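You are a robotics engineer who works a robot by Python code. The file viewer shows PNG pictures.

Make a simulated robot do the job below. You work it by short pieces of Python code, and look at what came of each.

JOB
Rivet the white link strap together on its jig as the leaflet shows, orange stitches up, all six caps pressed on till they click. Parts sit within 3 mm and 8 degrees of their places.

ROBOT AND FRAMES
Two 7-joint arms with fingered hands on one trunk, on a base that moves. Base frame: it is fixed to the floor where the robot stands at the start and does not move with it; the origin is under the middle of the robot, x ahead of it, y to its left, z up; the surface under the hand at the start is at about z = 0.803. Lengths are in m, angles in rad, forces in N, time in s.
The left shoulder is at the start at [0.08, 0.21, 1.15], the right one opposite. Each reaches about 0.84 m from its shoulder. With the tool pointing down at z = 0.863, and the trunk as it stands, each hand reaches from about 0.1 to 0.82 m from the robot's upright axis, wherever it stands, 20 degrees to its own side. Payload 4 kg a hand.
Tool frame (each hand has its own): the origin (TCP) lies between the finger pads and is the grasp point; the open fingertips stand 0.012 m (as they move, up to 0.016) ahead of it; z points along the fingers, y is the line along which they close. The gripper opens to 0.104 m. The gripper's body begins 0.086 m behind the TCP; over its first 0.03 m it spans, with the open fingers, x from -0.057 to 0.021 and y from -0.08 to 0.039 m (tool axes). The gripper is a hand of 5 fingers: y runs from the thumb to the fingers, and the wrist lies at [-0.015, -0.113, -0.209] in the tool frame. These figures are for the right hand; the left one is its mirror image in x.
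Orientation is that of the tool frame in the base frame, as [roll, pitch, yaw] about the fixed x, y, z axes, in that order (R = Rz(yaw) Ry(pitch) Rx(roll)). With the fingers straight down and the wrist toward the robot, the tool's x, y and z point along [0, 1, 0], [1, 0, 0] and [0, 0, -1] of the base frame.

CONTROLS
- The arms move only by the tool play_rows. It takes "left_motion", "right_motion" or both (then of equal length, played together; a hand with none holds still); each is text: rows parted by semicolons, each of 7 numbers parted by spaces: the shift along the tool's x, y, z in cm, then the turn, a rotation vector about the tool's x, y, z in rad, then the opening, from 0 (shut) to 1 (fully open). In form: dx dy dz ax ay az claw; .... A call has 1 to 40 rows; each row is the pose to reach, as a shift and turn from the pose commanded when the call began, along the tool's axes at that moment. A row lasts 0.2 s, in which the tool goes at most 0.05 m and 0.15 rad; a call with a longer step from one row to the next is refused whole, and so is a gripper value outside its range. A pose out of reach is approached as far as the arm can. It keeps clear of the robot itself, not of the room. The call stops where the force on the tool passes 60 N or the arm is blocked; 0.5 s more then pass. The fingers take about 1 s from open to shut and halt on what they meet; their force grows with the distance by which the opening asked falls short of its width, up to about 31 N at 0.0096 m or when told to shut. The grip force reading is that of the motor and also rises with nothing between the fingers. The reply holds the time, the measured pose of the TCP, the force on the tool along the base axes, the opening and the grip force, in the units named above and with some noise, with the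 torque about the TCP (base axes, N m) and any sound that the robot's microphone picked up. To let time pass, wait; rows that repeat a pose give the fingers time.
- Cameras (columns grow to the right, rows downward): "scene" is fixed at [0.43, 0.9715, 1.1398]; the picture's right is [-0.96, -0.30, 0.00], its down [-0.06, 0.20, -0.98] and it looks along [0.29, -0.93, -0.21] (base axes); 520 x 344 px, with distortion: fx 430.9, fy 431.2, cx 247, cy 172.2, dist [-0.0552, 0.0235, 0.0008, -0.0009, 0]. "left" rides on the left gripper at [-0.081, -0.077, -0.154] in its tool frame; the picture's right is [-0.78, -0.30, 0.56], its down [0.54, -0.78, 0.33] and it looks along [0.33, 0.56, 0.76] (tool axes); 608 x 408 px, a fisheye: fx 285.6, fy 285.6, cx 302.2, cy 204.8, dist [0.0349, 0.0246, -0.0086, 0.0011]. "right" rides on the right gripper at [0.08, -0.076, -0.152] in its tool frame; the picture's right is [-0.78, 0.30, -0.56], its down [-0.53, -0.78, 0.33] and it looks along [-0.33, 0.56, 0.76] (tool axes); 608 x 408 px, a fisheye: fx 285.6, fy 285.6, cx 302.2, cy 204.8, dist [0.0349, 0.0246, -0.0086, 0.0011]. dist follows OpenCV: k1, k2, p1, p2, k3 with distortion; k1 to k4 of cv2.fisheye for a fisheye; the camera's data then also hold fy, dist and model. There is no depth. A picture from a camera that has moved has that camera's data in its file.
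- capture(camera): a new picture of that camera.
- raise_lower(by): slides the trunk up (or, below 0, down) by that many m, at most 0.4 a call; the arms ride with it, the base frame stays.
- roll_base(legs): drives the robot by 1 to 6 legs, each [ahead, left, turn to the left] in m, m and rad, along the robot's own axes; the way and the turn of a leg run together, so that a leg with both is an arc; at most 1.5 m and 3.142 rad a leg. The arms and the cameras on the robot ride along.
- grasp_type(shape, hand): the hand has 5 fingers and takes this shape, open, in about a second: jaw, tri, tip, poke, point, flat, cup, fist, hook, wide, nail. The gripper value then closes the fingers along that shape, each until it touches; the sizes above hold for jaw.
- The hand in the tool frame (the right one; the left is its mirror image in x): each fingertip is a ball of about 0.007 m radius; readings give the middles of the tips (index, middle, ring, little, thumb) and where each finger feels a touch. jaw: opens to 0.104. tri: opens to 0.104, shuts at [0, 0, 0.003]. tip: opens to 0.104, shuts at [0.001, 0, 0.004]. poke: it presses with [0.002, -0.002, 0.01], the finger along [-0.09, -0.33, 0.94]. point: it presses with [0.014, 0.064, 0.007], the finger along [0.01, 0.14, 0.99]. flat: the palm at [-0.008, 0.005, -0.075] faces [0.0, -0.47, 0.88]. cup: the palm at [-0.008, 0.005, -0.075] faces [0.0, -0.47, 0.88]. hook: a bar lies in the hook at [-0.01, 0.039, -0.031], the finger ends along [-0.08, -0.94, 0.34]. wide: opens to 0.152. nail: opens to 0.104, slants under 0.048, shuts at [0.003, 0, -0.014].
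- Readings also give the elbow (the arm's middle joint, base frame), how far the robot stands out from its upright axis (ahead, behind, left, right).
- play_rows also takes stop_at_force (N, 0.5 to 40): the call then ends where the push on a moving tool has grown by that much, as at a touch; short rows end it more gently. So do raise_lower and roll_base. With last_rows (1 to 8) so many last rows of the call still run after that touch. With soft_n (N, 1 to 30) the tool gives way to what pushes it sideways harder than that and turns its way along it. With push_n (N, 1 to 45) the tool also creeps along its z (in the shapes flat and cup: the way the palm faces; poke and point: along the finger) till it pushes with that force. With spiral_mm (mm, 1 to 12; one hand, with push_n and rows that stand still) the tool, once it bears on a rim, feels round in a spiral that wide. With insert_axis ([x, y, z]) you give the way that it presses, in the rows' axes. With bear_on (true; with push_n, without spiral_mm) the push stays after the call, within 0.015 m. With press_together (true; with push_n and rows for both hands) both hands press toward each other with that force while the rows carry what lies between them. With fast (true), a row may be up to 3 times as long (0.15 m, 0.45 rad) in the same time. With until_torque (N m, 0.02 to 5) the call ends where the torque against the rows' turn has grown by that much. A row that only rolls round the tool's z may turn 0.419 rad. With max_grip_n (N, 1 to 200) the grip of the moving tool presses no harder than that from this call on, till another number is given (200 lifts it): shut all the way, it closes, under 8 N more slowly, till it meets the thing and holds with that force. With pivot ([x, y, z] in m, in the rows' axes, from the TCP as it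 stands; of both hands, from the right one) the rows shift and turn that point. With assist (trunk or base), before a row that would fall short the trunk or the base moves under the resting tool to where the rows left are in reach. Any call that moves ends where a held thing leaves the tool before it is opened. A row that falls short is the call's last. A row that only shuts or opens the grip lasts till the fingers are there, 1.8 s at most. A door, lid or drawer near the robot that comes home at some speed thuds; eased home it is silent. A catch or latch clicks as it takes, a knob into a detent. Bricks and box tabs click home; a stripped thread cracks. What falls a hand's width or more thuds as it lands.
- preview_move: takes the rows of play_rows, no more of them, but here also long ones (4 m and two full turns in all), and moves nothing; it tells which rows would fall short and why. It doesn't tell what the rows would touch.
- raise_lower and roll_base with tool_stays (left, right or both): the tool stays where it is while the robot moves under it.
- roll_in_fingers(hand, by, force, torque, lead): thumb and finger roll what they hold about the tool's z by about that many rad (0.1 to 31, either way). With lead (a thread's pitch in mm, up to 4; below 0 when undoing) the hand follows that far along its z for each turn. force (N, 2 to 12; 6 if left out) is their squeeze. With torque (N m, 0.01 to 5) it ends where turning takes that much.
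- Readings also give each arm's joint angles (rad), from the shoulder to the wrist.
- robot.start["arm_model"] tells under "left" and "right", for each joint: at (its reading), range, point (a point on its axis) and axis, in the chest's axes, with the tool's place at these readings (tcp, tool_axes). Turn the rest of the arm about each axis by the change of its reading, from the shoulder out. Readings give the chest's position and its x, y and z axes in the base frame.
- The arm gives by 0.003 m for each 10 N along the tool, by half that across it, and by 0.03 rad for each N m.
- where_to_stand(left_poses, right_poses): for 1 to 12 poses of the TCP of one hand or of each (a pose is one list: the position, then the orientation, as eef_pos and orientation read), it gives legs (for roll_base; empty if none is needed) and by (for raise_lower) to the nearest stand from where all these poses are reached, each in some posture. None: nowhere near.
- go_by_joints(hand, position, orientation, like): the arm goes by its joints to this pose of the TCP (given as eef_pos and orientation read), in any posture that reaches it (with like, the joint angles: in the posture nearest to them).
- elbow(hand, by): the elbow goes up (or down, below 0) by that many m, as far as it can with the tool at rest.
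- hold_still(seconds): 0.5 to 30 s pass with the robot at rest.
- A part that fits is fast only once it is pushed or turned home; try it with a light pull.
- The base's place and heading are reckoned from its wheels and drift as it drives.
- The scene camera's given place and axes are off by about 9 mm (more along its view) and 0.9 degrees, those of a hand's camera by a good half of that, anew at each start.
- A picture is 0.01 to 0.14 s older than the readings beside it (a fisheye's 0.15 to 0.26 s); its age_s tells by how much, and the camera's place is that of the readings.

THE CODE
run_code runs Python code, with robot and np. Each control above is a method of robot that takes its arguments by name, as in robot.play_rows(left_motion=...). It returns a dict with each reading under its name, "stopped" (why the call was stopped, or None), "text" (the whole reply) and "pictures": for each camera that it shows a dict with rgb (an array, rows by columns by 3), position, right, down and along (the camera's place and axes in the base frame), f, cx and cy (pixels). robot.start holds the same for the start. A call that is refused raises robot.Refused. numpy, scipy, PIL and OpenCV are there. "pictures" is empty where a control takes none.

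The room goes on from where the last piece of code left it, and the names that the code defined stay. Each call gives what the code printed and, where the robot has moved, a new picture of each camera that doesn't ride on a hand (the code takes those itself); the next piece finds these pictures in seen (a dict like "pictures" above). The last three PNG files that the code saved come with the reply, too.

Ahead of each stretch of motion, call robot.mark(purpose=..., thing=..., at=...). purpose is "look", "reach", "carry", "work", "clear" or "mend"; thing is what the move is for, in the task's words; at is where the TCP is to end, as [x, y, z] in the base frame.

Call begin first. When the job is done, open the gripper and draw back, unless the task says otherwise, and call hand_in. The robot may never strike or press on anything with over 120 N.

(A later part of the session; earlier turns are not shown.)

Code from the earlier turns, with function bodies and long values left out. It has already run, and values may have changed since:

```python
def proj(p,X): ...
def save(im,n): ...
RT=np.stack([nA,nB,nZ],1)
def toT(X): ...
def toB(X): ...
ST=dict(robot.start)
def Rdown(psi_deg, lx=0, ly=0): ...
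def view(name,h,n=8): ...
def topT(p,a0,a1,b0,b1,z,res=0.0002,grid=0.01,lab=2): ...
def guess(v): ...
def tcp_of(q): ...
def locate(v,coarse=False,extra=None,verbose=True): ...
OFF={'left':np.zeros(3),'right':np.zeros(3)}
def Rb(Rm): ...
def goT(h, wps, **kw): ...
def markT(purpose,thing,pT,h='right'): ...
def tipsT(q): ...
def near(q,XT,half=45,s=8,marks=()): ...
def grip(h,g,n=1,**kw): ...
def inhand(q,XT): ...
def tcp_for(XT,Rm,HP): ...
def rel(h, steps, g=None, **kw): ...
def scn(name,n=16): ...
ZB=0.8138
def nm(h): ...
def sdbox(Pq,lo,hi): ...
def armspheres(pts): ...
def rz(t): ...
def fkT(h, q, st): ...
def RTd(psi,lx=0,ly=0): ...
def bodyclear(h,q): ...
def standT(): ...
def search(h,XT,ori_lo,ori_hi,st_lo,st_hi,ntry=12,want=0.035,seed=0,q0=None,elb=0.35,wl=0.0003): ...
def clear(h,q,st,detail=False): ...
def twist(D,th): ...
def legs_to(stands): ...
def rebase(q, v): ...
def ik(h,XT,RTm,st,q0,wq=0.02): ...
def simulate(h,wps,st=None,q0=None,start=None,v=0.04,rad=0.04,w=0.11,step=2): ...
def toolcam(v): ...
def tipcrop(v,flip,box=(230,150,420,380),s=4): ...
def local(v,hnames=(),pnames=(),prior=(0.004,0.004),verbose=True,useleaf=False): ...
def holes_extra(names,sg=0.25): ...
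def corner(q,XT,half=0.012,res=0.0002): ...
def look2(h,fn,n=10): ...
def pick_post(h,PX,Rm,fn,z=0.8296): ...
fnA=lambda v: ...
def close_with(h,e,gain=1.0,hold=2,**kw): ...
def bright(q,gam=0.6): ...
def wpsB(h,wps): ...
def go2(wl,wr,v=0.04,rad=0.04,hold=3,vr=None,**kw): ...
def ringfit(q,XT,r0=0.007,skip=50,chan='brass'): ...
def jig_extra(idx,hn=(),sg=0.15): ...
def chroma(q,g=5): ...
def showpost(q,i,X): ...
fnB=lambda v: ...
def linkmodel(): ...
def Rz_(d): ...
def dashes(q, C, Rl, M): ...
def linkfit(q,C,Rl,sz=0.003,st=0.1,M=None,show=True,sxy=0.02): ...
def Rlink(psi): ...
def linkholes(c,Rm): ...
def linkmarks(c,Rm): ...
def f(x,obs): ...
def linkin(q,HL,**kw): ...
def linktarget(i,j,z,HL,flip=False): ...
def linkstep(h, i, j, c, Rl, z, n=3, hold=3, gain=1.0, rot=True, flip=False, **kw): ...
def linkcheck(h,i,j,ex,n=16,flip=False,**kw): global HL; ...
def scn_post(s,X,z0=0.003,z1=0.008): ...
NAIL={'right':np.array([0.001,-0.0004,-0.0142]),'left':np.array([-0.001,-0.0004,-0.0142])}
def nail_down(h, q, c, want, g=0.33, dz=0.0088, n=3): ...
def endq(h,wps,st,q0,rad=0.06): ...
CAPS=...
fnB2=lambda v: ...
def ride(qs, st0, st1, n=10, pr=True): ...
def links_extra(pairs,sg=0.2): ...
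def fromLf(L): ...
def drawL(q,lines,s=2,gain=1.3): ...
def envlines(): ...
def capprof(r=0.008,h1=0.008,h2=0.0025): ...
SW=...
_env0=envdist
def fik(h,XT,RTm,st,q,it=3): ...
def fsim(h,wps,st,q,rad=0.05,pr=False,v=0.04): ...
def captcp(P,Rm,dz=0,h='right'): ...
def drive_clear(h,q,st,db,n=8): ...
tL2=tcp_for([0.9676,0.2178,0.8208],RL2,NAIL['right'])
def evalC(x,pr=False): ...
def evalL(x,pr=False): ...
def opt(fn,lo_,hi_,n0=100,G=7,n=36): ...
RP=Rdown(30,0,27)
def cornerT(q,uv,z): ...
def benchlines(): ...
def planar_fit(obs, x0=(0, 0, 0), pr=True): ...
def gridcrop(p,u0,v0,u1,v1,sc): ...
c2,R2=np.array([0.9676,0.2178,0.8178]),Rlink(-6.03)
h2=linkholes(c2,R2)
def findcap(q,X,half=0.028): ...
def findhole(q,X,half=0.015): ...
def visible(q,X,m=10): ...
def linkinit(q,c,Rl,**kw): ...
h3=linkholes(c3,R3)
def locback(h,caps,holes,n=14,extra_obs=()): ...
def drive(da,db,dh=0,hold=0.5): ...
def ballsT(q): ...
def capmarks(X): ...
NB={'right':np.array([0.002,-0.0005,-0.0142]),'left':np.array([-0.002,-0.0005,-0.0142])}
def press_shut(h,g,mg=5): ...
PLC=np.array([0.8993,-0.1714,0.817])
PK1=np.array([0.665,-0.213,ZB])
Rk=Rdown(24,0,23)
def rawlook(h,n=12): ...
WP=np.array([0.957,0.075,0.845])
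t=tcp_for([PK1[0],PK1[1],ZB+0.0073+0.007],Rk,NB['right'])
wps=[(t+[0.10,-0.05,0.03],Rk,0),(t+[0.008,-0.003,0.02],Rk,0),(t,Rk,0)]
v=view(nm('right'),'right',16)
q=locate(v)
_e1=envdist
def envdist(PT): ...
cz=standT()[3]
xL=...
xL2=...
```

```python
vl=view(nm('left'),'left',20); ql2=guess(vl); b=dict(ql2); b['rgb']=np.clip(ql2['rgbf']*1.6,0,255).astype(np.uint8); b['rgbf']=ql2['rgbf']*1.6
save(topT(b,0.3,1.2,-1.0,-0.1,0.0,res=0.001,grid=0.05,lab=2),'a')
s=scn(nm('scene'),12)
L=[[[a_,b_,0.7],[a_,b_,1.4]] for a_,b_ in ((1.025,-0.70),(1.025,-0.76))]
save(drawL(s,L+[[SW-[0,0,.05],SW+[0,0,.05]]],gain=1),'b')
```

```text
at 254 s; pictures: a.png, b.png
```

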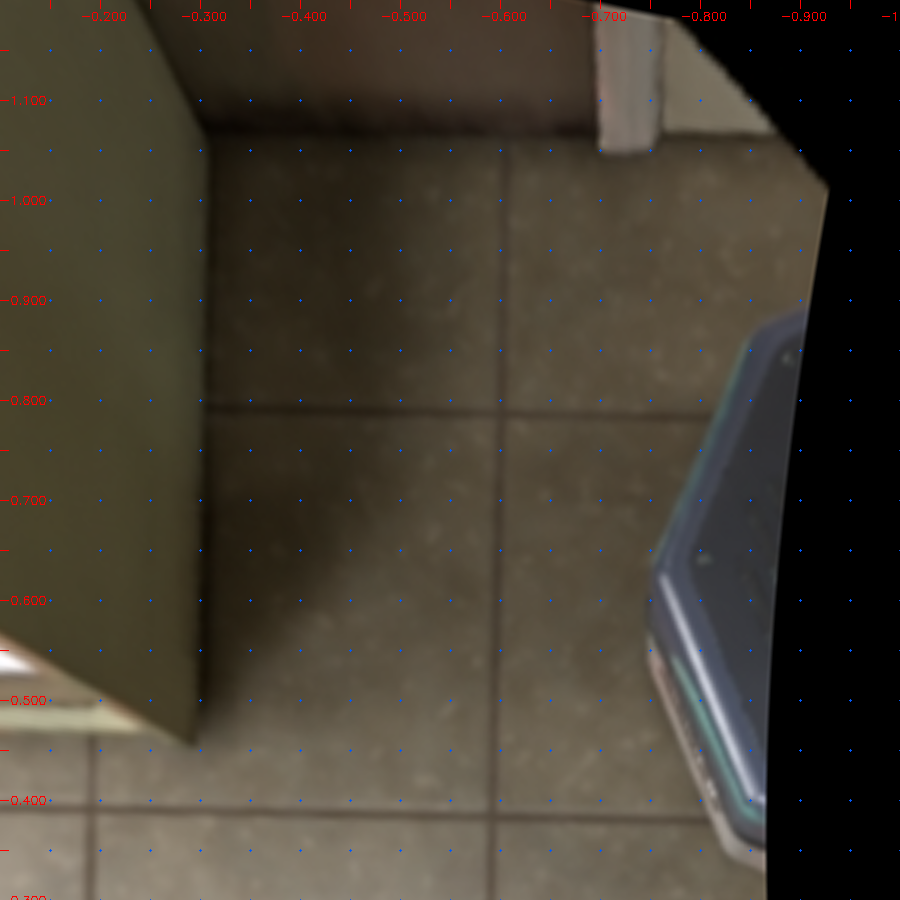

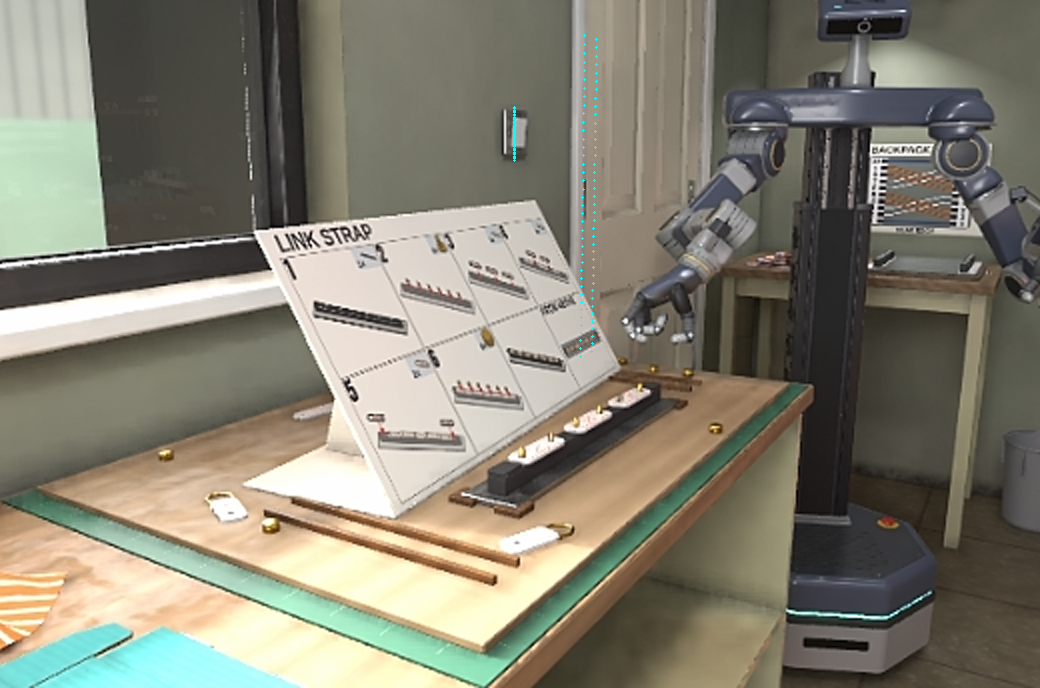

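```python
def envdist(PT):
    D=_env0(PT); Q=PT.copy(); Q[:,0]-=0.017*(PT[:,1]-0.45)
    D[:,2]=sdbox(Q,[1.040,0.0,0.952],[1.2,1.4,0.99])
    sw=sdbox(PT,SW-[0.012,0.05,0.05],SW+[0.1,0.05,0.05]); door=sdbox(PT,[1.032,-1.65,0],[1.2,-0.68,2.2])
    D[:,3]=np.minimum(D[:,3]+0.003,np.minimum(sw,door)); return D
xL=opt(evalL,np.array([0.63,-1.12,108,cz,20,20,0.94,0.84,10,24,-0.64]),np.array([0.72,-1.02,128,cz+1e-4,45,30,0.99,0.86,12.5,27,-0.60]),G=9)
evalL(xL,2)
```

```text
0.0186 [0.681, -1.12, 125.888, 1.152, 35.57, 20.718, 0.962, 0.849, 11.185, 25.334, -0.616]
0 [0.962 0.224 0.848] e 0.0000 body 0.142 0.025 hand4-sill (table 0.050) [ 1.14  1.09 -0.87  0.78  0.31 -1.04  1.25] elb [ 0.95 -0.21  1.  ]
2 [0.964 0.22  0.841] e 0.0000 body 0.139 0.028 arm12-panel (table 0.042) [ 1.12  1.07 -0.88  0.79  0.2  -1.09  1.46] elb [ 0.94 -0.21  1.  ]
4 [0.966 0.215 0.832] e 0.0000 body 0.137 0.017 arm12-panel (table 0.032) [ 1.08  1.05 -0.88  0.77  0.09 -1.17  1.7 ] elb [ 0.93 -0.21  0.99]
6 [0.967 0.221 0.812] e 0.0000 body 0.134 0.018 arm9-rib (table 0.011) [ 1.02  1.06 -0.88  0.66  0.06 -1.12  1.8 ] elb [ 0.92 -0.2   0.99]
7 [0.967 0.223 0.808] e 0.0000 body 0.134 0.017 arm9-rib (table 0.007) [ 1.01  1.06 -0.88  0.63  0.06 -1.1   1.8 ] elb [ 0.92 -0.2   1.  ]
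q0 [ 1.15  1.09 -0.87  0.77  0.33 -1.03  1.22] drive 0.018756389879771587 0.016843610556556324 6.398677375106767e-09 0.5956853782929756 0.13402796455301186
at 254 s; pictures: none, as the robot has not moved
```

```python
markT('reach','upper link',tL2,'right')
s_=standT(); drive(0.675-s_[0],-1.115-s_[1],122-np.degrees(s_[2]))
v=view(nm('right'),'right',12); q=locate(v,coarse=True); rebase(q,v)
RP=Rdown(32,0,25); WP=np.array([0.955,-0.28,0.848])
wps=[([0.80,-0.31,0.85],Rdown(32,0,24),0.38),(WP,RP,0.38)]
q1,*rest=fsim('right',wps,standT(),np.array(ST['right_joint angles']),pr=2); print(rest)
if rest[0]>0.015: r=goT('right',wps,v=0.04,rad=0.05,hold=3)
v=view(nm('right'),'right',14); q=guess(v)
save(drawL(q,envlines()+[[PLC,PLC+[0,0,0.004]],[h3[0],h3[1]],[h2[0],h2[1]]],gain=1.5),'a')
```

```text
right T [ 0.6398 -0.3033  0.8471] F [0.0, -0.3, -0.7] gap 0.0365 grip 0.1 q [0.588, 1.045, -0.963, 0.935, 0.098, -1.386, 1.834] t 256.4 chest z 1.1511
loc n=16 med 0.13 px; tcp T [ 0.6773 -0.318   0.8491] vs reading mm [2.5 0.1 0.5] rot mrad [ 0.   2.5 -1.5] sd mm 0.86
MB yaw deg -2.03 tilt [0.0006 0.0024] t [ 0.0491 -0.004   0.0015] stand [ 0.6755 -1.1137  2.1248  1.1526]
0 [ 0.685 -0.319  0.851] e 0.0000 body 0.111 0.116 hand8-panel (table 0.061) [ 0.61  1.04 -0.96  0.95  0.1  -1.38  1.83] elb [ 0.84 -0.68  0.99]
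2 [ 0.744 -0.314  0.851] e 0.0000 body 0.117 0.095 arm5-wall (table 0.058) [ 0.75  1.01 -0.96  1.02  0.1  -1.35  1.75] elb [ 0.88 -0.7   0.98]
4 [ 0.817 -0.306  0.85 ] e 0.0000 body 0.124 0.061 arm5-wall (table 0.055) [ 0.9   0.99 -0.95  1.03  0.13 -1.27  1.64] elb [ 0.91 -0.71  0.98]
6 [ 0.89  -0.293  0.849] e 0.0000 body 0.131 0.036 arm5-wall (table 0.051) [ 1.01  1.01 -0.92  0.96  0.19 -1.15  1.51] elb [ 0.94 -0.72  0.98]
8 [ 0.948 -0.281  0.848] e 0.0000 body 0.136 0.021 arm5-wall (table 0.049) [ 1.07  1.05 -0.89  0.84  0.27 -1.04  1.38] elb [ 0.95 -0.72  0.99]
9 [ 0.955 -0.28   0.848] e 0.0000 body 0.137 0.019 arm5-wall (table 0.048) [ 1.07  1.06 -0.89  0.82  0.28 -1.03  1.37] elb [ 0.95 -0.72  0.99]
[np.float64(0.019131206735430284), np.float64(1.2457754725969614e-08), np.float64(0.11052020172779527), np.float64(0.623667039563218)]
  > left_mean force: [0.17, 0.0, 0.17]
  > right_mean force: [-0.04, 0.06, 0.04]
  > right joints allow a turn about the tool's z of: [0.698, -0.873]
right T [ 0.9156 -0.257   0.8472] F [0.2, -0.2, 0.3] gap 0.0381 grip 0.0 q [1.073, 1.051, -0.862, 0.846, 0.262, -1.045, 1.356] t 259.9 chest z 1.1496
at 260 s; pictures: scene, a.png
```

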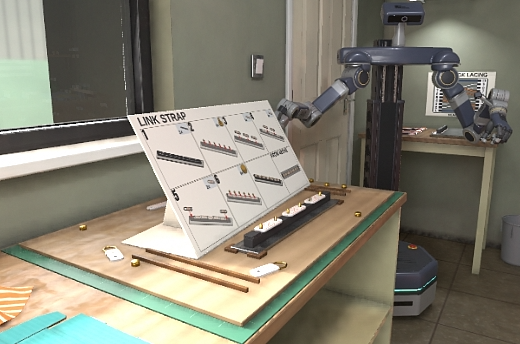

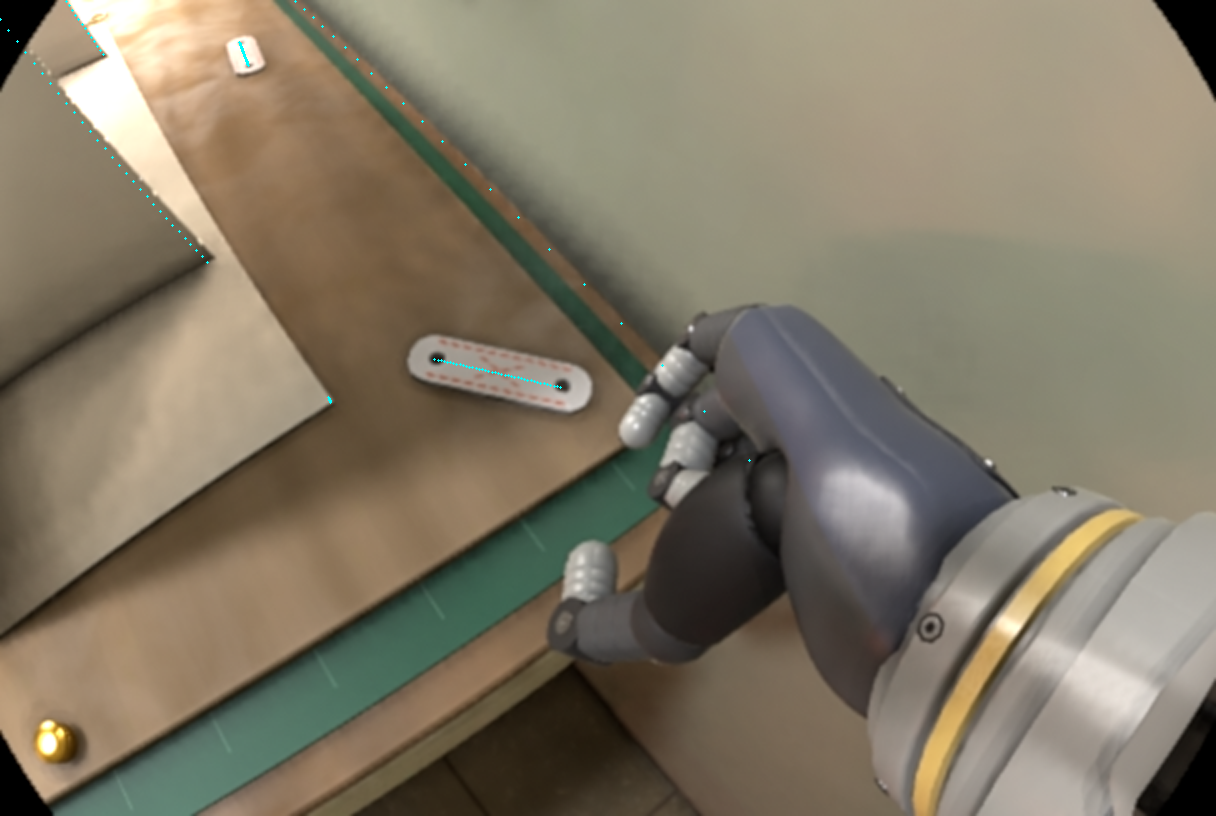

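```python
q0=np.array(ST['right_joint angles'])
for db in np.arange(0,0.51,0.05): print(round(db,2),clear('right',q0,standT()+[0.004+db*0.008,db,0,0],True))
drive(0.005,0.19)
v=view(nm('right'),'right',14); q=guess(v)
save(drawL(q,envlines()+[[PLC,PLC+[0,0,0.004]],[h3[0],h3[1]],[h2[0],h2[1]]],gain=1.5),'a')
```

```text
0.0 0.015 arm5-wall (table 0.052)
0.05 0.015 arm5-wall (table 0.051)
0.1 0.023 hand7-wall (table 0.051)
0.15 0.024 hand14-panel (table 0.051)
0.2 0.024 hand7-wall (table 0.051)
0.25 0.023 arm12-panel (table 0.051)
0.3 0.025 hand7-wall (table 0.051)
0.35 0.024 hand4-sill (table 0.051)
0.4 0.025 hand4-sill (table 0.051)
0.45 0.025 hand4-sill (table 0.051)
0.5 0.025 hand4-sill (table 0.051)
right T [ 0.9108 -0.0691  0.8468] F [0.3, -0.4, 0.3] gap 0.0381 grip 0.1 q [1.073, 1.049, -0.862, 0.848, 0.26, -1.045, 1.358] t 262.5 chest z 1.1497
at 263 s; pictures: scene, a.png
```

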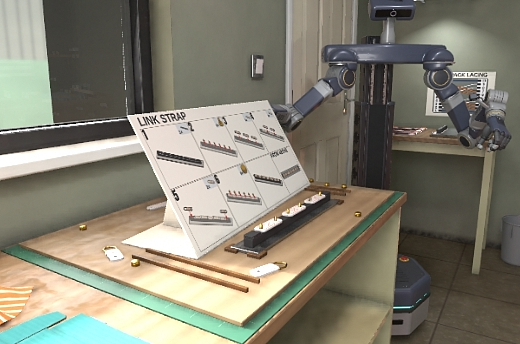

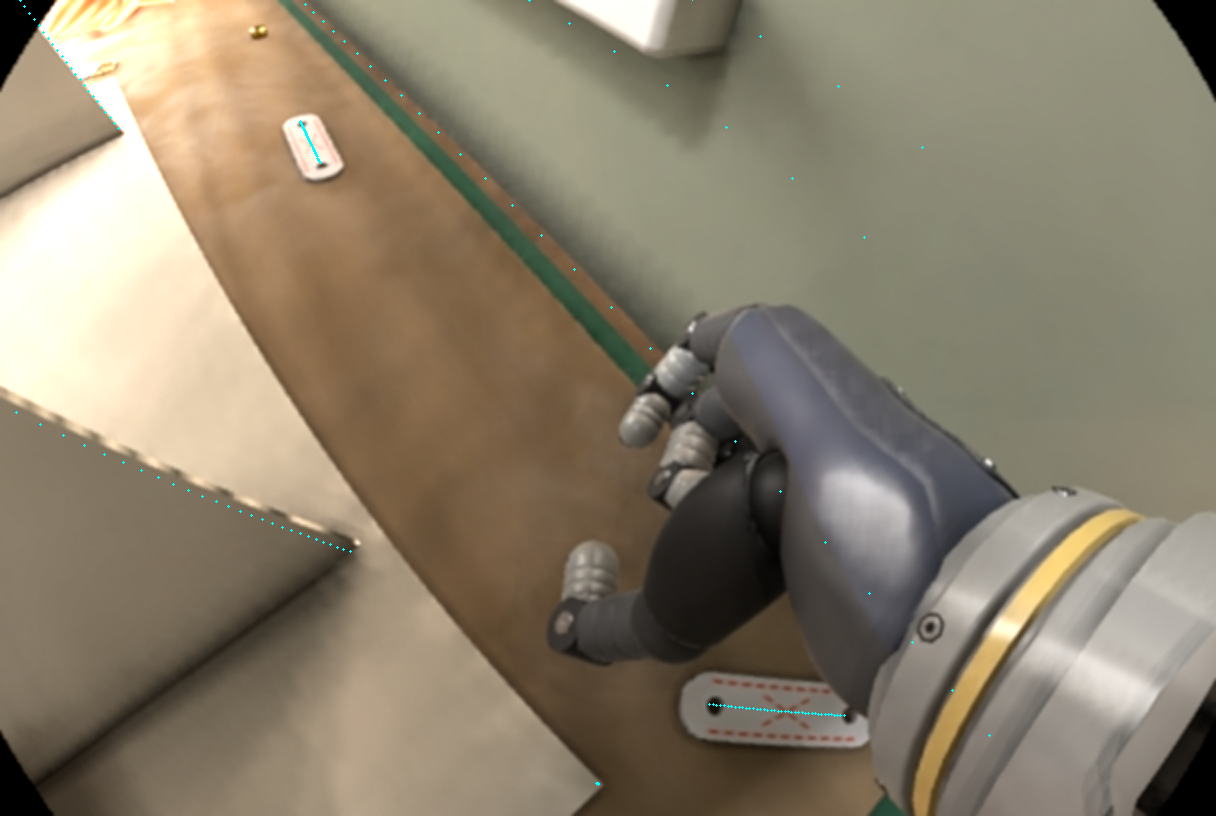

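```python
planar_fit([(v,h3[0],findhole(q,h3[0],0.008)),(v,h2[0],findhole(q,h2[0],0.01)),(v,h2[1],findhole(q,h2[1],0.01)),(v,PLC,(301,392.5))])
q=guess(v); pT=toT(tcp_of(q)[0]); print(pT)
drive(0.962-pT[0],0.17)
v=view(nm('right'),'right',14); q=guess(v)
planar_fit([(v,h2[0],findhole(q,h2[0],0.012)),(v,h2[1],findhole(q,h2[1],0.012)),(v,CAPS['C4']+[0,0,0.005],proj(q,toB(findcap(q,CAPS['C4'])+[0,0,0.005])))])
q=guess(v); pT=toT(tcp_of(q)[0]); print(pT,clear('right',np.array(ST['right_joint angles']),standT(),True))
save(drawL(q,envlines()+[[h2[0],h2[1]]],gain=1.5),'a')
```

```text
shift [-0.0031  0.0026] turn deg -0.15 res [[0.2, 0.2], [-0.2, -0.6], [-0.1, -0.6], [0.1, 0.1]] stand [ 0.6786 -0.9236  2.1256  1.1512] 121.8
[ 0.95548908 -0.09163171  0.8483    ]
right T [0.9089 0.0987 0.8467] F [-0.2, 0.7, -0.8] gap 0.0381 grip 0.1 q [1.073, 1.049, -0.862, 0.848, 0.26, -1.045, 1.358] t 265.1 chest z 1.1498
shift [-0.0103  0.0042] turn deg -0.56 res [[-0.5, -0.0], [0.2, -0.3], [0.4, 1.4]] stand [ 0.6715 -0.7521  2.1167  1.1513] 121.3
[0.95787126 0.07752349 0.8482    ] 0.025 arm12-panel (table 0.050)
at 265 s; pictures: scene, a.png
```

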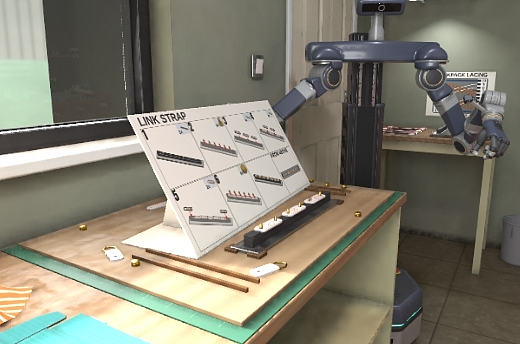

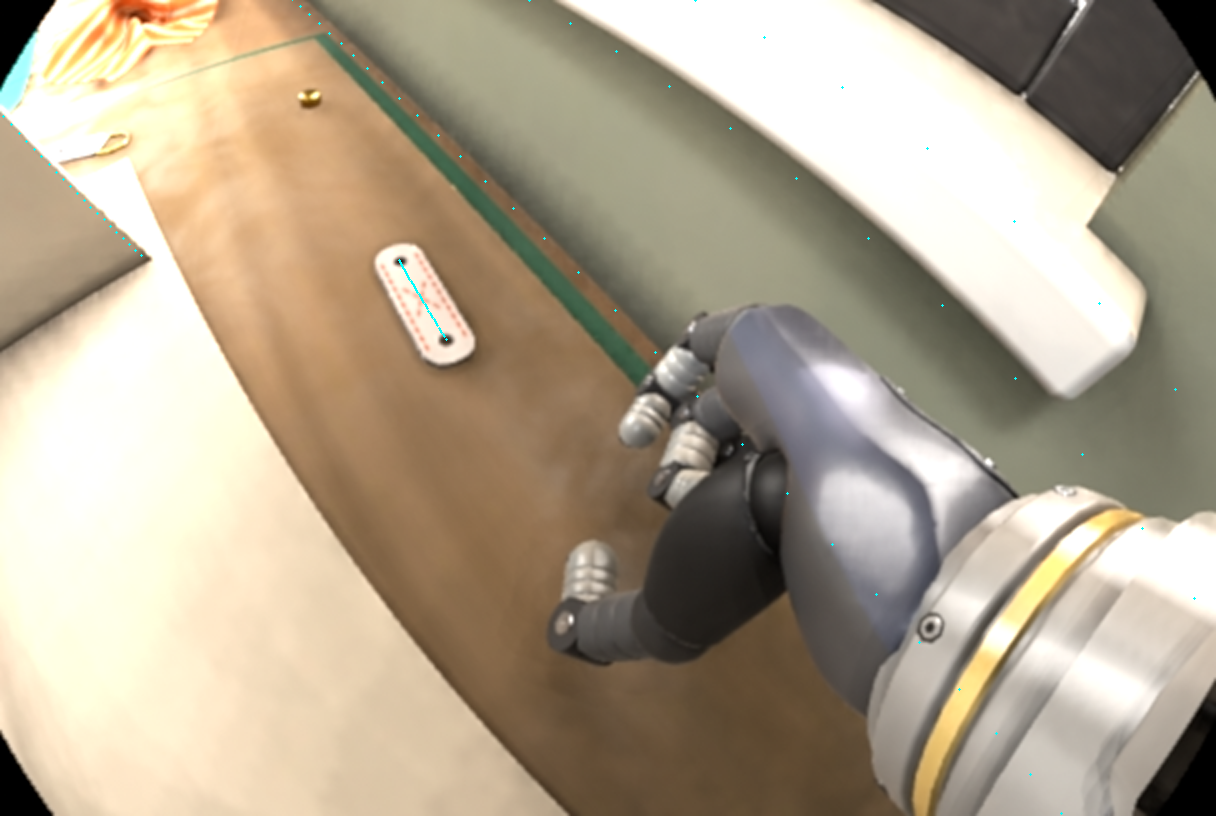

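```python
drive(0.006,0.138)
v=view(nm('right'),'right',14); q=guess(v)
obs=[(v,X_,findhole(q,X_,0.012)) for X_ in h2 if visible(q,X_,5)]+[(v,CAPS['C4']+[0,0,0.005],proj(q,toB(findcap(q,CAPS['C4'])+[0,0,0.005])))]
planar_fit(obs)
q=guess(v); q['tcp']=tcp_of(q); pT=toT(q['tcp'][0]); print(pT,clear('right',np.array(ST['right_joint angles']),standT(),True))
c,Rl=linkfit(q,c2,R2,st=0.02)
save(drawL(q,envlines()+[[h2[0],h2[1]]],gain=1.5),'a')
RL2=Rdown(12,0,26); t=tcp_for([c[0],c[1]-0.001,0.8208+0.011],RL2,NAIL['right'])
wps=[(t,RL2,0.40)]
q1,*rest=fsim('right',wps,standT(),np.array(ST['right_joint angles']),pr=1); fsim('right',[(t-[0,0,0.011],RL2)],standT(),q1,pr=1)
```

```text
right T [0.9108 0.2325 0.8473] F [-0.2, 0.3, 0.0] gap 0.0381 grip 0.0 q [1.073, 1.049, -0.862, 0.848, 0.26, -1.045, 1.358] t 267.5 chest z 1.1498
shift [-0.0035  0.0002] turn deg -0.11 res [[-0.2, -0.4], [0.3, 1.8]] stand [ 0.6767 -0.6177  2.1137  1.1513] 121.1
[0.96431463 0.21077692 0.8488    ] 0.025 hand4-sill (table 0.050)
link n=23 med 0.11 px C [0.9666 0.2171 0.8186] yaw -6.90 slope long -0.0 across 0.2 sd [0.14 0.08 0.38] [0.4 0.4 0.1]
0 [0.965 0.211 0.849] e 0.0000 body 0.136 0.026 hand7-wall (table 0.048) [ 1.06  1.05 -0.86  0.84  0.25 -1.05  1.38] elb [ 0.96 -0.23  0.99]
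1 [0.965 0.213 0.844] e 0.0000 body 0.135 0.029 hand7-wall (table 0.043) [ 1.04  1.05 -0.86  0.81  0.2  -1.06  1.46] elb [ 0.95 -0.23  0.99]
2 [0.966 0.216 0.835] e 0.0000 body 0.133 0.030 arm12-panel (table 0.034) [ 0.99  1.06 -0.87  0.75  0.14 -1.08  1.59] elb [ 0.94 -0.22  0.99]
3 [0.966 0.219 0.826] e 0.0000 body 0.131 0.024 arm12-panel (table 0.024) [ 0.94  1.07 -0.86  0.68  0.09 -1.09  1.71] elb [ 0.93 -0.21  1.  ]
4 [0.966 0.221 0.82 ] e 0.0000 body 0.130 0.022 arm12-panel (table 0.019) [ 0.9   1.09 -0.86  0.62  0.07 -1.1   1.78] elb [ 0.92 -0.2   1.  ]
5 [0.966 0.221 0.819] e 0.0000 body 0.130 0.020 arm9-rib (table 0.017) [ 0.89  1.09 -0.86  0.6   0.06 -1.1   1.8 ] elb [ 0.92 -0.2   1.  ]
0 [0.966 0.221 0.813] e 0.0000 body 0.129 0.019 arm9-rib (table 0.012) [ 0.88  1.09 -0.86  0.58  0.06 -1.09  1.81] elb [ 0.92 -0.2   1.  ]
1 [0.966 0.221 0.808] e 0.0000 body 0.129 0.017 arm9-rib (table 0.006) [ 0.88  1.08 -0.86  0.57  0.05 -1.07  1.81] elb [ 0.92 -0.2   1.  ]
at 268 s; pictures: scene, a.png
```

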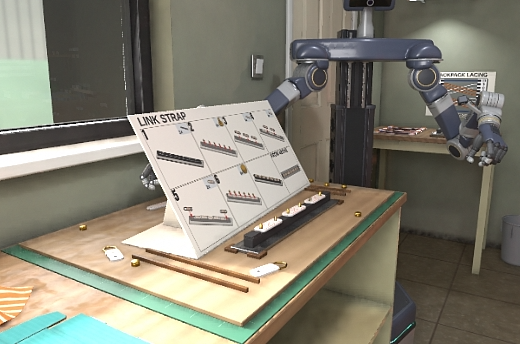

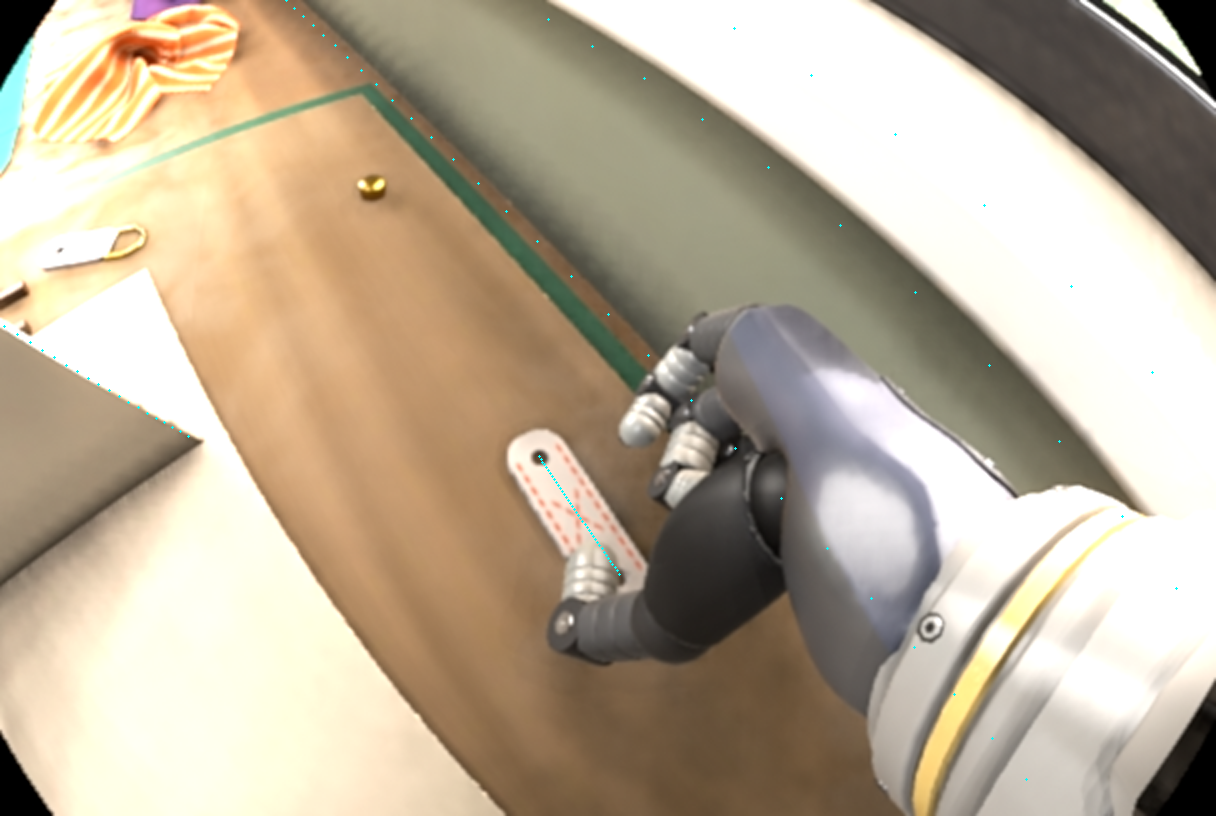

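```python
RL2=Rdown(10.5,0,26); t=tcp_for([c[0],c[1],0.8208+0.011],RL2,NAIL['right'])
r=goT('right',[(t,RL2,0.40)],v=0.02,w=0.07,hold=3)
print(clear('right',np.array(ST['right_joint angles']),standT(),True))
q=rawlook('right',14)
c,Rl=linkfit(q,c,Rl,st=0.01)
print('link in hand',inhand(q,c)*1000, ST['right_fingertips'])
save(near(q,c,half=55,s=8,marks=[tipsT(q)]),'a')
```

```text
> left_mean force: [0.05, -0.18, -0.18]
  > right_mean force: [0.01, 0.25, -0.02]
  > right joints allow a turn about the tool's z of: [0.349, -1.222]
right T [0.9116 0.2444 0.819 ] F [0.3, 0.8, 0.7] gap 0.0413 grip 0.0 q [0.876, 1.1, -0.84, 0.583, 0.047, -1.114, 1.815] t 269.8 chest z 1.1498
0.018 arm12-panel (table 0.020)
link n=21 med 0.15 px C [0.9651 0.2173 0.8202] yaw -7.14 slope long -0.6 across 0.0 sd [0.15 0.03 0.34] [0.4 0.3 0.1]
link in hand [-4.7833368  -1.54901151 -1.97631602] [[0.0006, 0.0285, -0.0134], [-0.0093, -0.004, -0.0471], [-0.0252, -0.0075, -0.0549], [-0.0362, -0.0078, -0.062], [0.0007, -0.0294, -0.0151]]
crop origin 248 200 scale 8
at 270 s; pictures: scene, a.png
```

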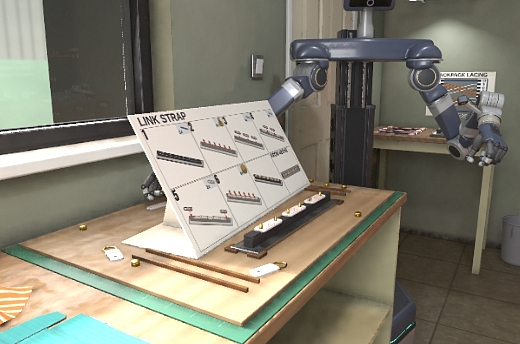

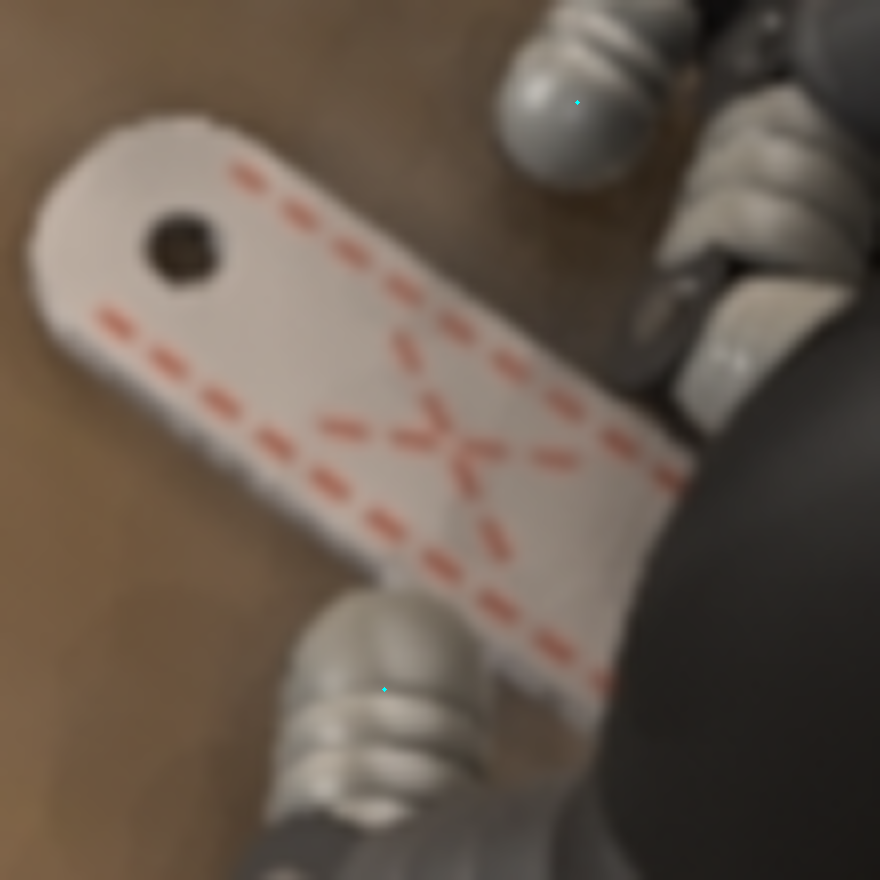

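```python
r=nail_down('right',q,c,(-0.0005,-0.001),g=0.35,dz=0.0105)
if ST['right_wrist_force'][2]<1.2: r=grip('right',0.35,n=2,push_n=3)
q=rawlook('right',10); c,Rl=linkfit(q,c,Rl,st=0.01); print('link in hand',inhand(q,c)*1000)
r=grip('right',0,n=2,push_n=3,max_grip_n=5)
q=rawlook('right',10); c,Rl=linkfit(q,c,Rl,st=0.1); HL=(inhand(q,c),q['tcp'][1].T@RT@Rl); print(HL[0]*1000)
save(near(q,c,half=55,s=8,marks=[tipsT(q)]),'a')
print(clear('right',np.array(ST['right_joint angles']),standT(),True))
```

```text
shift mm [-0.5 -0.2 -9.5]
  > right joints allow a turn about the tool's z of: [0.349, -1.222]
right T [0.91   0.2443 0.8072] F [-0.4, 0.6, 0.1] gap 0.0369 grip 0.1 q [0.867, 1.089, -0.841, 0.562, 0.038, -1.091, 1.827] t 270.9 chest z 1.1498
  > left_mean force: [0.09, -0.03, -0.23]
  > right_mean force: [0.18, 0.19, 1.37]
  > right_touch: [[-0.0037, 0.021, -0.0083], -, -, -, [-0.0021, -0.0287, -0.0067]]
  > right joints allow a turn about the tool's z of: [0.349, -1.222]
right T [0.9094 0.245  0.8069] F [0.5, 0.2, 2.4] gap 0.0365 grip 0.1 q [0.86, 1.093, -0.841, 0.546, 0.037, -1.08, 1.831] t 271.8 chest z 1.1498
[[0.0018, 0.0249, -0.0144], [0.0017, -0.0264, -0.0148]]
link n=17 med 0.13 px C [0.9638 0.2178 0.8193] yaw -6.97 slope long -0.3 across 0.1 sd [0.19 0.05 0.41] [0.4 0.3 0.1]
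link in hand [ -0.20868936  -0.74053366 -12.25711541]
  > left_mean force: [0.07, -0.15, 0.32]
  > right_mean force: [-0.43, 0.01, 3.23]
  > right_touch: [[0.0017, 0.0153, -0.0073], -, -, -, [-0.0022, -0.0184, -0.0082]]
  > right joints allow a turn about the tool's z of: [0.349, -1.222]
right T [0.9095 0.2454 0.8071] F [-1.2, 1.0, 2.6] gap 0.0227 grip 4.5 q [0.859, 1.096, -0.84, 0.541, 0.038, -1.079, 1.829] t 272.7 chest z 1.1498
[[0.003, 0.018, -0.0136], [0.0024, -0.0202, -0.0149]]
link n=17 med 0.20 px C [0.9623 0.2184 0.8195] yaw -4.18 slope long -0.7 across -0.6 sd [0.18 0.05 0.39] [0.5 0.4 0.2]
[  0.24321881  -2.33000969 -11.99880773]
crop origin 251 194 scale 8
0.015 arm9-rib (table 0.009)
at 273 s; pictures: scene, a.png
```

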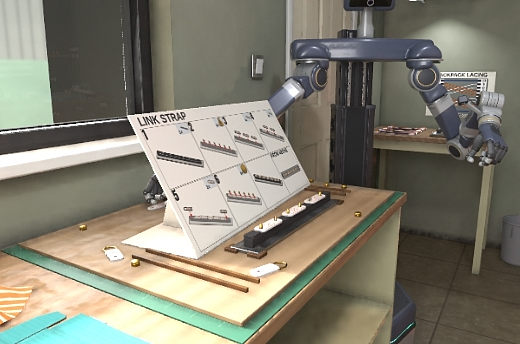

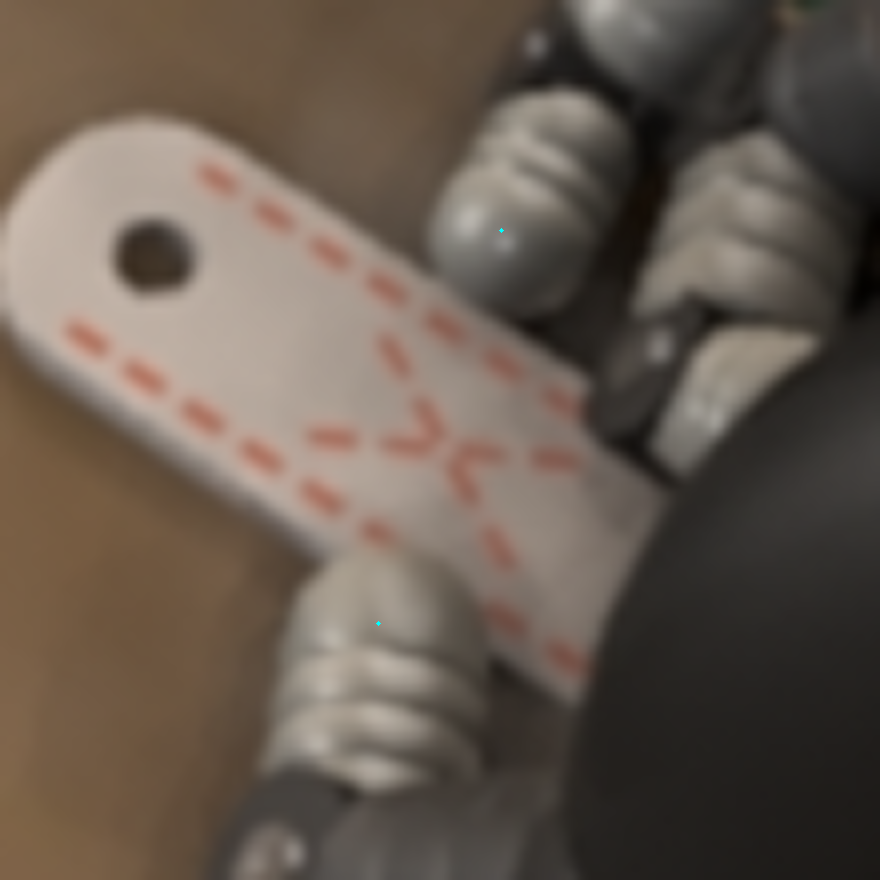

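```python
markT('carry','upper link',[0.598,0.11,0.84],'right')
r=rel('right',[(0,0,0.002),(0.001,-0.001,0.006),(0.002,-0.003,0.011),(0.002,-0.004,0.013),(0.002,-0.004,0.013),(0.002,-0.004,0.013)])
q=rawlook('right',10)
c,Rl,HL=linkin(q,HL,st=0.3)
save(near(q,c,half=55,s=8,marks=linkmarks(c,Rl)),'a')
WP=np.array([0.960,0.205,0.847])
q1,*rest=fsim('right',[(WP,RP)],standT(),np.array(ST['right_joint angles']),pr=1)
for db in np.arange(0,0.51,0.07): print(round(db,2),clear('right',q1,standT()+[-db*0.012,-db,0,0],True))
```

```text
> left_mean force: [-0.02, -0.06, 0.52]
  > right_mean force: [0.24, -0.1, -0.14]
  > right_touch: [[0.0009, 0.0131, -0.0074], -, -, -, [-0.001, -0.0141, -0.008]]
  > right joints allow a turn about the tool's z of: [0.349, -1.222]
right T [0.9116 0.2405 0.8169] F [-0.3, 0.3, -0.1] gap 0.022 grip 3.3 q [0.887, 1.087, -0.834, 0.607, 0.038, -1.124, 1.812] t 274.1 chest z 1.1498
link n=18 med 0.20 px C [0.9647 0.2136 0.8288] yaw 4.37 slope long -0.5 across 1.2 sd [0.17 0.05 0.37] [0.4 0.4 0.2]
in hand mm [  0.14  -1.69 -11.54] axis [0.891 0.107 0.441]
crop origin 251 194 scale 8
0 [0.968 0.218 0.823] e 0.0000 body 0.129 0.020 arm12-panel (table 0.021) [ 0.9   1.08 -0.84  0.63  0.04 -1.12  1.79] elb [ 0.92 -0.21  1.  ]
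1 [0.967 0.216 0.827] e 0.0000 body 0.130 0.023 arm12-panel (table 0.025) [ 0.94  1.06 -0.84  0.69  0.07 -1.11  1.71] elb [ 0.93 -0.21  0.99]
2 [0.964 0.212 0.834] e 0.0000 body 0.131 0.028 arm12-panel (table 0.033) [ 0.99  1.04 -0.84  0.78  0.12 -1.09  1.59] elb [ 0.94 -0.22  0.99]
3 [0.962 0.208 0.841] e 0.0000 body 0.133 0.032 hand7-wall (table 0.040) [ 1.04  1.02 -0.84  0.84  0.18 -1.07  1.45] elb [ 0.95 -0.23  0.98]
4 [0.96  0.206 0.846] e 0.0000 body 0.134 0.030 hand7-wall (table 0.045) [ 1.07  1.02 -0.84  0.88  0.22 -1.06  1.37] elb [ 0.95 -0.23  0.98]
5 [0.96  0.205 0.847] e 0.0000 body 0.134 0.030 hand7-wall (table 0.046) [ 1.08  1.02 -0.84  0.89  0.24 -1.05  1.34] elb [ 0.96 -0.24  0.98]
0.0 0.030 hand7-wall (table 0.046)
0.07 0.030 hand7-wall (table 0.046)
0.14 0.028 arm12-panel (table 0.046)
0.21 0.023 arm12-panel (table 0.046)
0.28 0.026 hand14-panel (table 0.046)
0.35 0.022 hand14-panel (table 0.046)
0.42 0.025 arm5-wall (table 0.046)
0.49 0.022 arm5-wall (table 0.048)
at 274 s; pictures: scene, a.png
```

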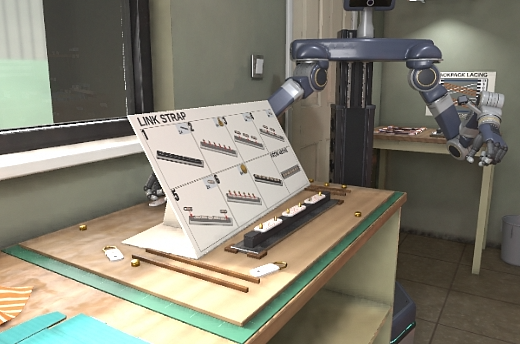

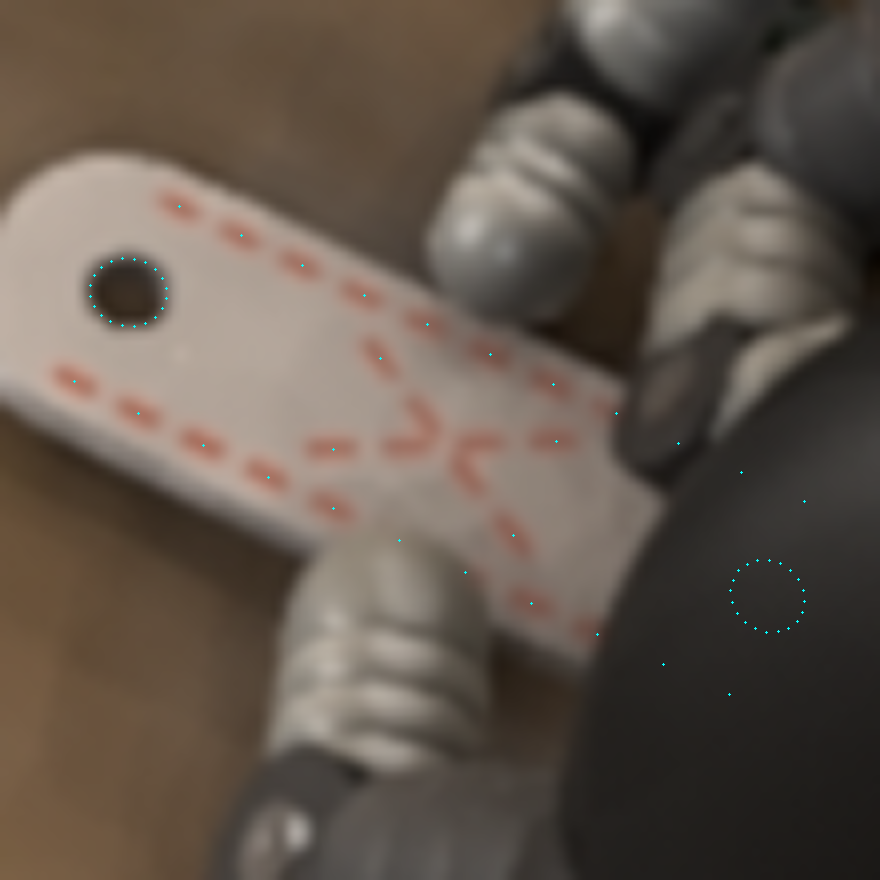

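```python
r=goT('right',[(WP,RP,0)],v=0.02,w=0.07)
drive(-0.006,-0.28)
v=view(nm('right'),'right',14); q=guess(v); q['tcp']=tcp_of(q)
c,Rl,HL=linkin(q,HL,st=0.3)
save(drawL(q,envlines()+[[PLC,PLC+[0,0,0.004]],[h3[0],h3[1]]],gain=1.5),'a'); print(toT(q['tcp'][0]))
```

```text
> right_touch: [[0.0003, 0.012, -0.0083], -, -, -, [-0.001, -0.0139, -0.0073]]
  > right joints allow a turn about the tool's z of: [0.873, -0.873]
right T [0.9079 0.2268 0.8467] F [-0.1, 0.0, -0.4] gap 0.022 grip 3.0 q [1.077, 1.016, -0.824, 0.89, 0.227, -1.054, 1.333] t 276.1 chest z 1.1498
  > right_touch: [[0.0009, 0.0113, -0.0077], -, -, -, [-0.0014, -0.0139, -0.008]]
right T [ 0.916  -0.0489  0.8465] F [-0.3, -0.3, -0.2] gap 0.022 grip 3.1 q [1.077, 1.016, -0.826, 0.89, 0.227, -1.056, 1.335] t 279.2 chest z 1.1489
link n=17 med 0.18 px C [ 0.9566 -0.0753  0.8581] yaw 26.08 slope long -1.0 across 0.7 sd [0.15 0.1  0.37] [0.4 0.5 0.2]
in hand mm [  0.    -1.49 -11.15] axis [0.894 0.102 0.436]
[ 0.95545116 -0.07052025  0.848     ]
at 279 s; pictures: scene, a.png
```

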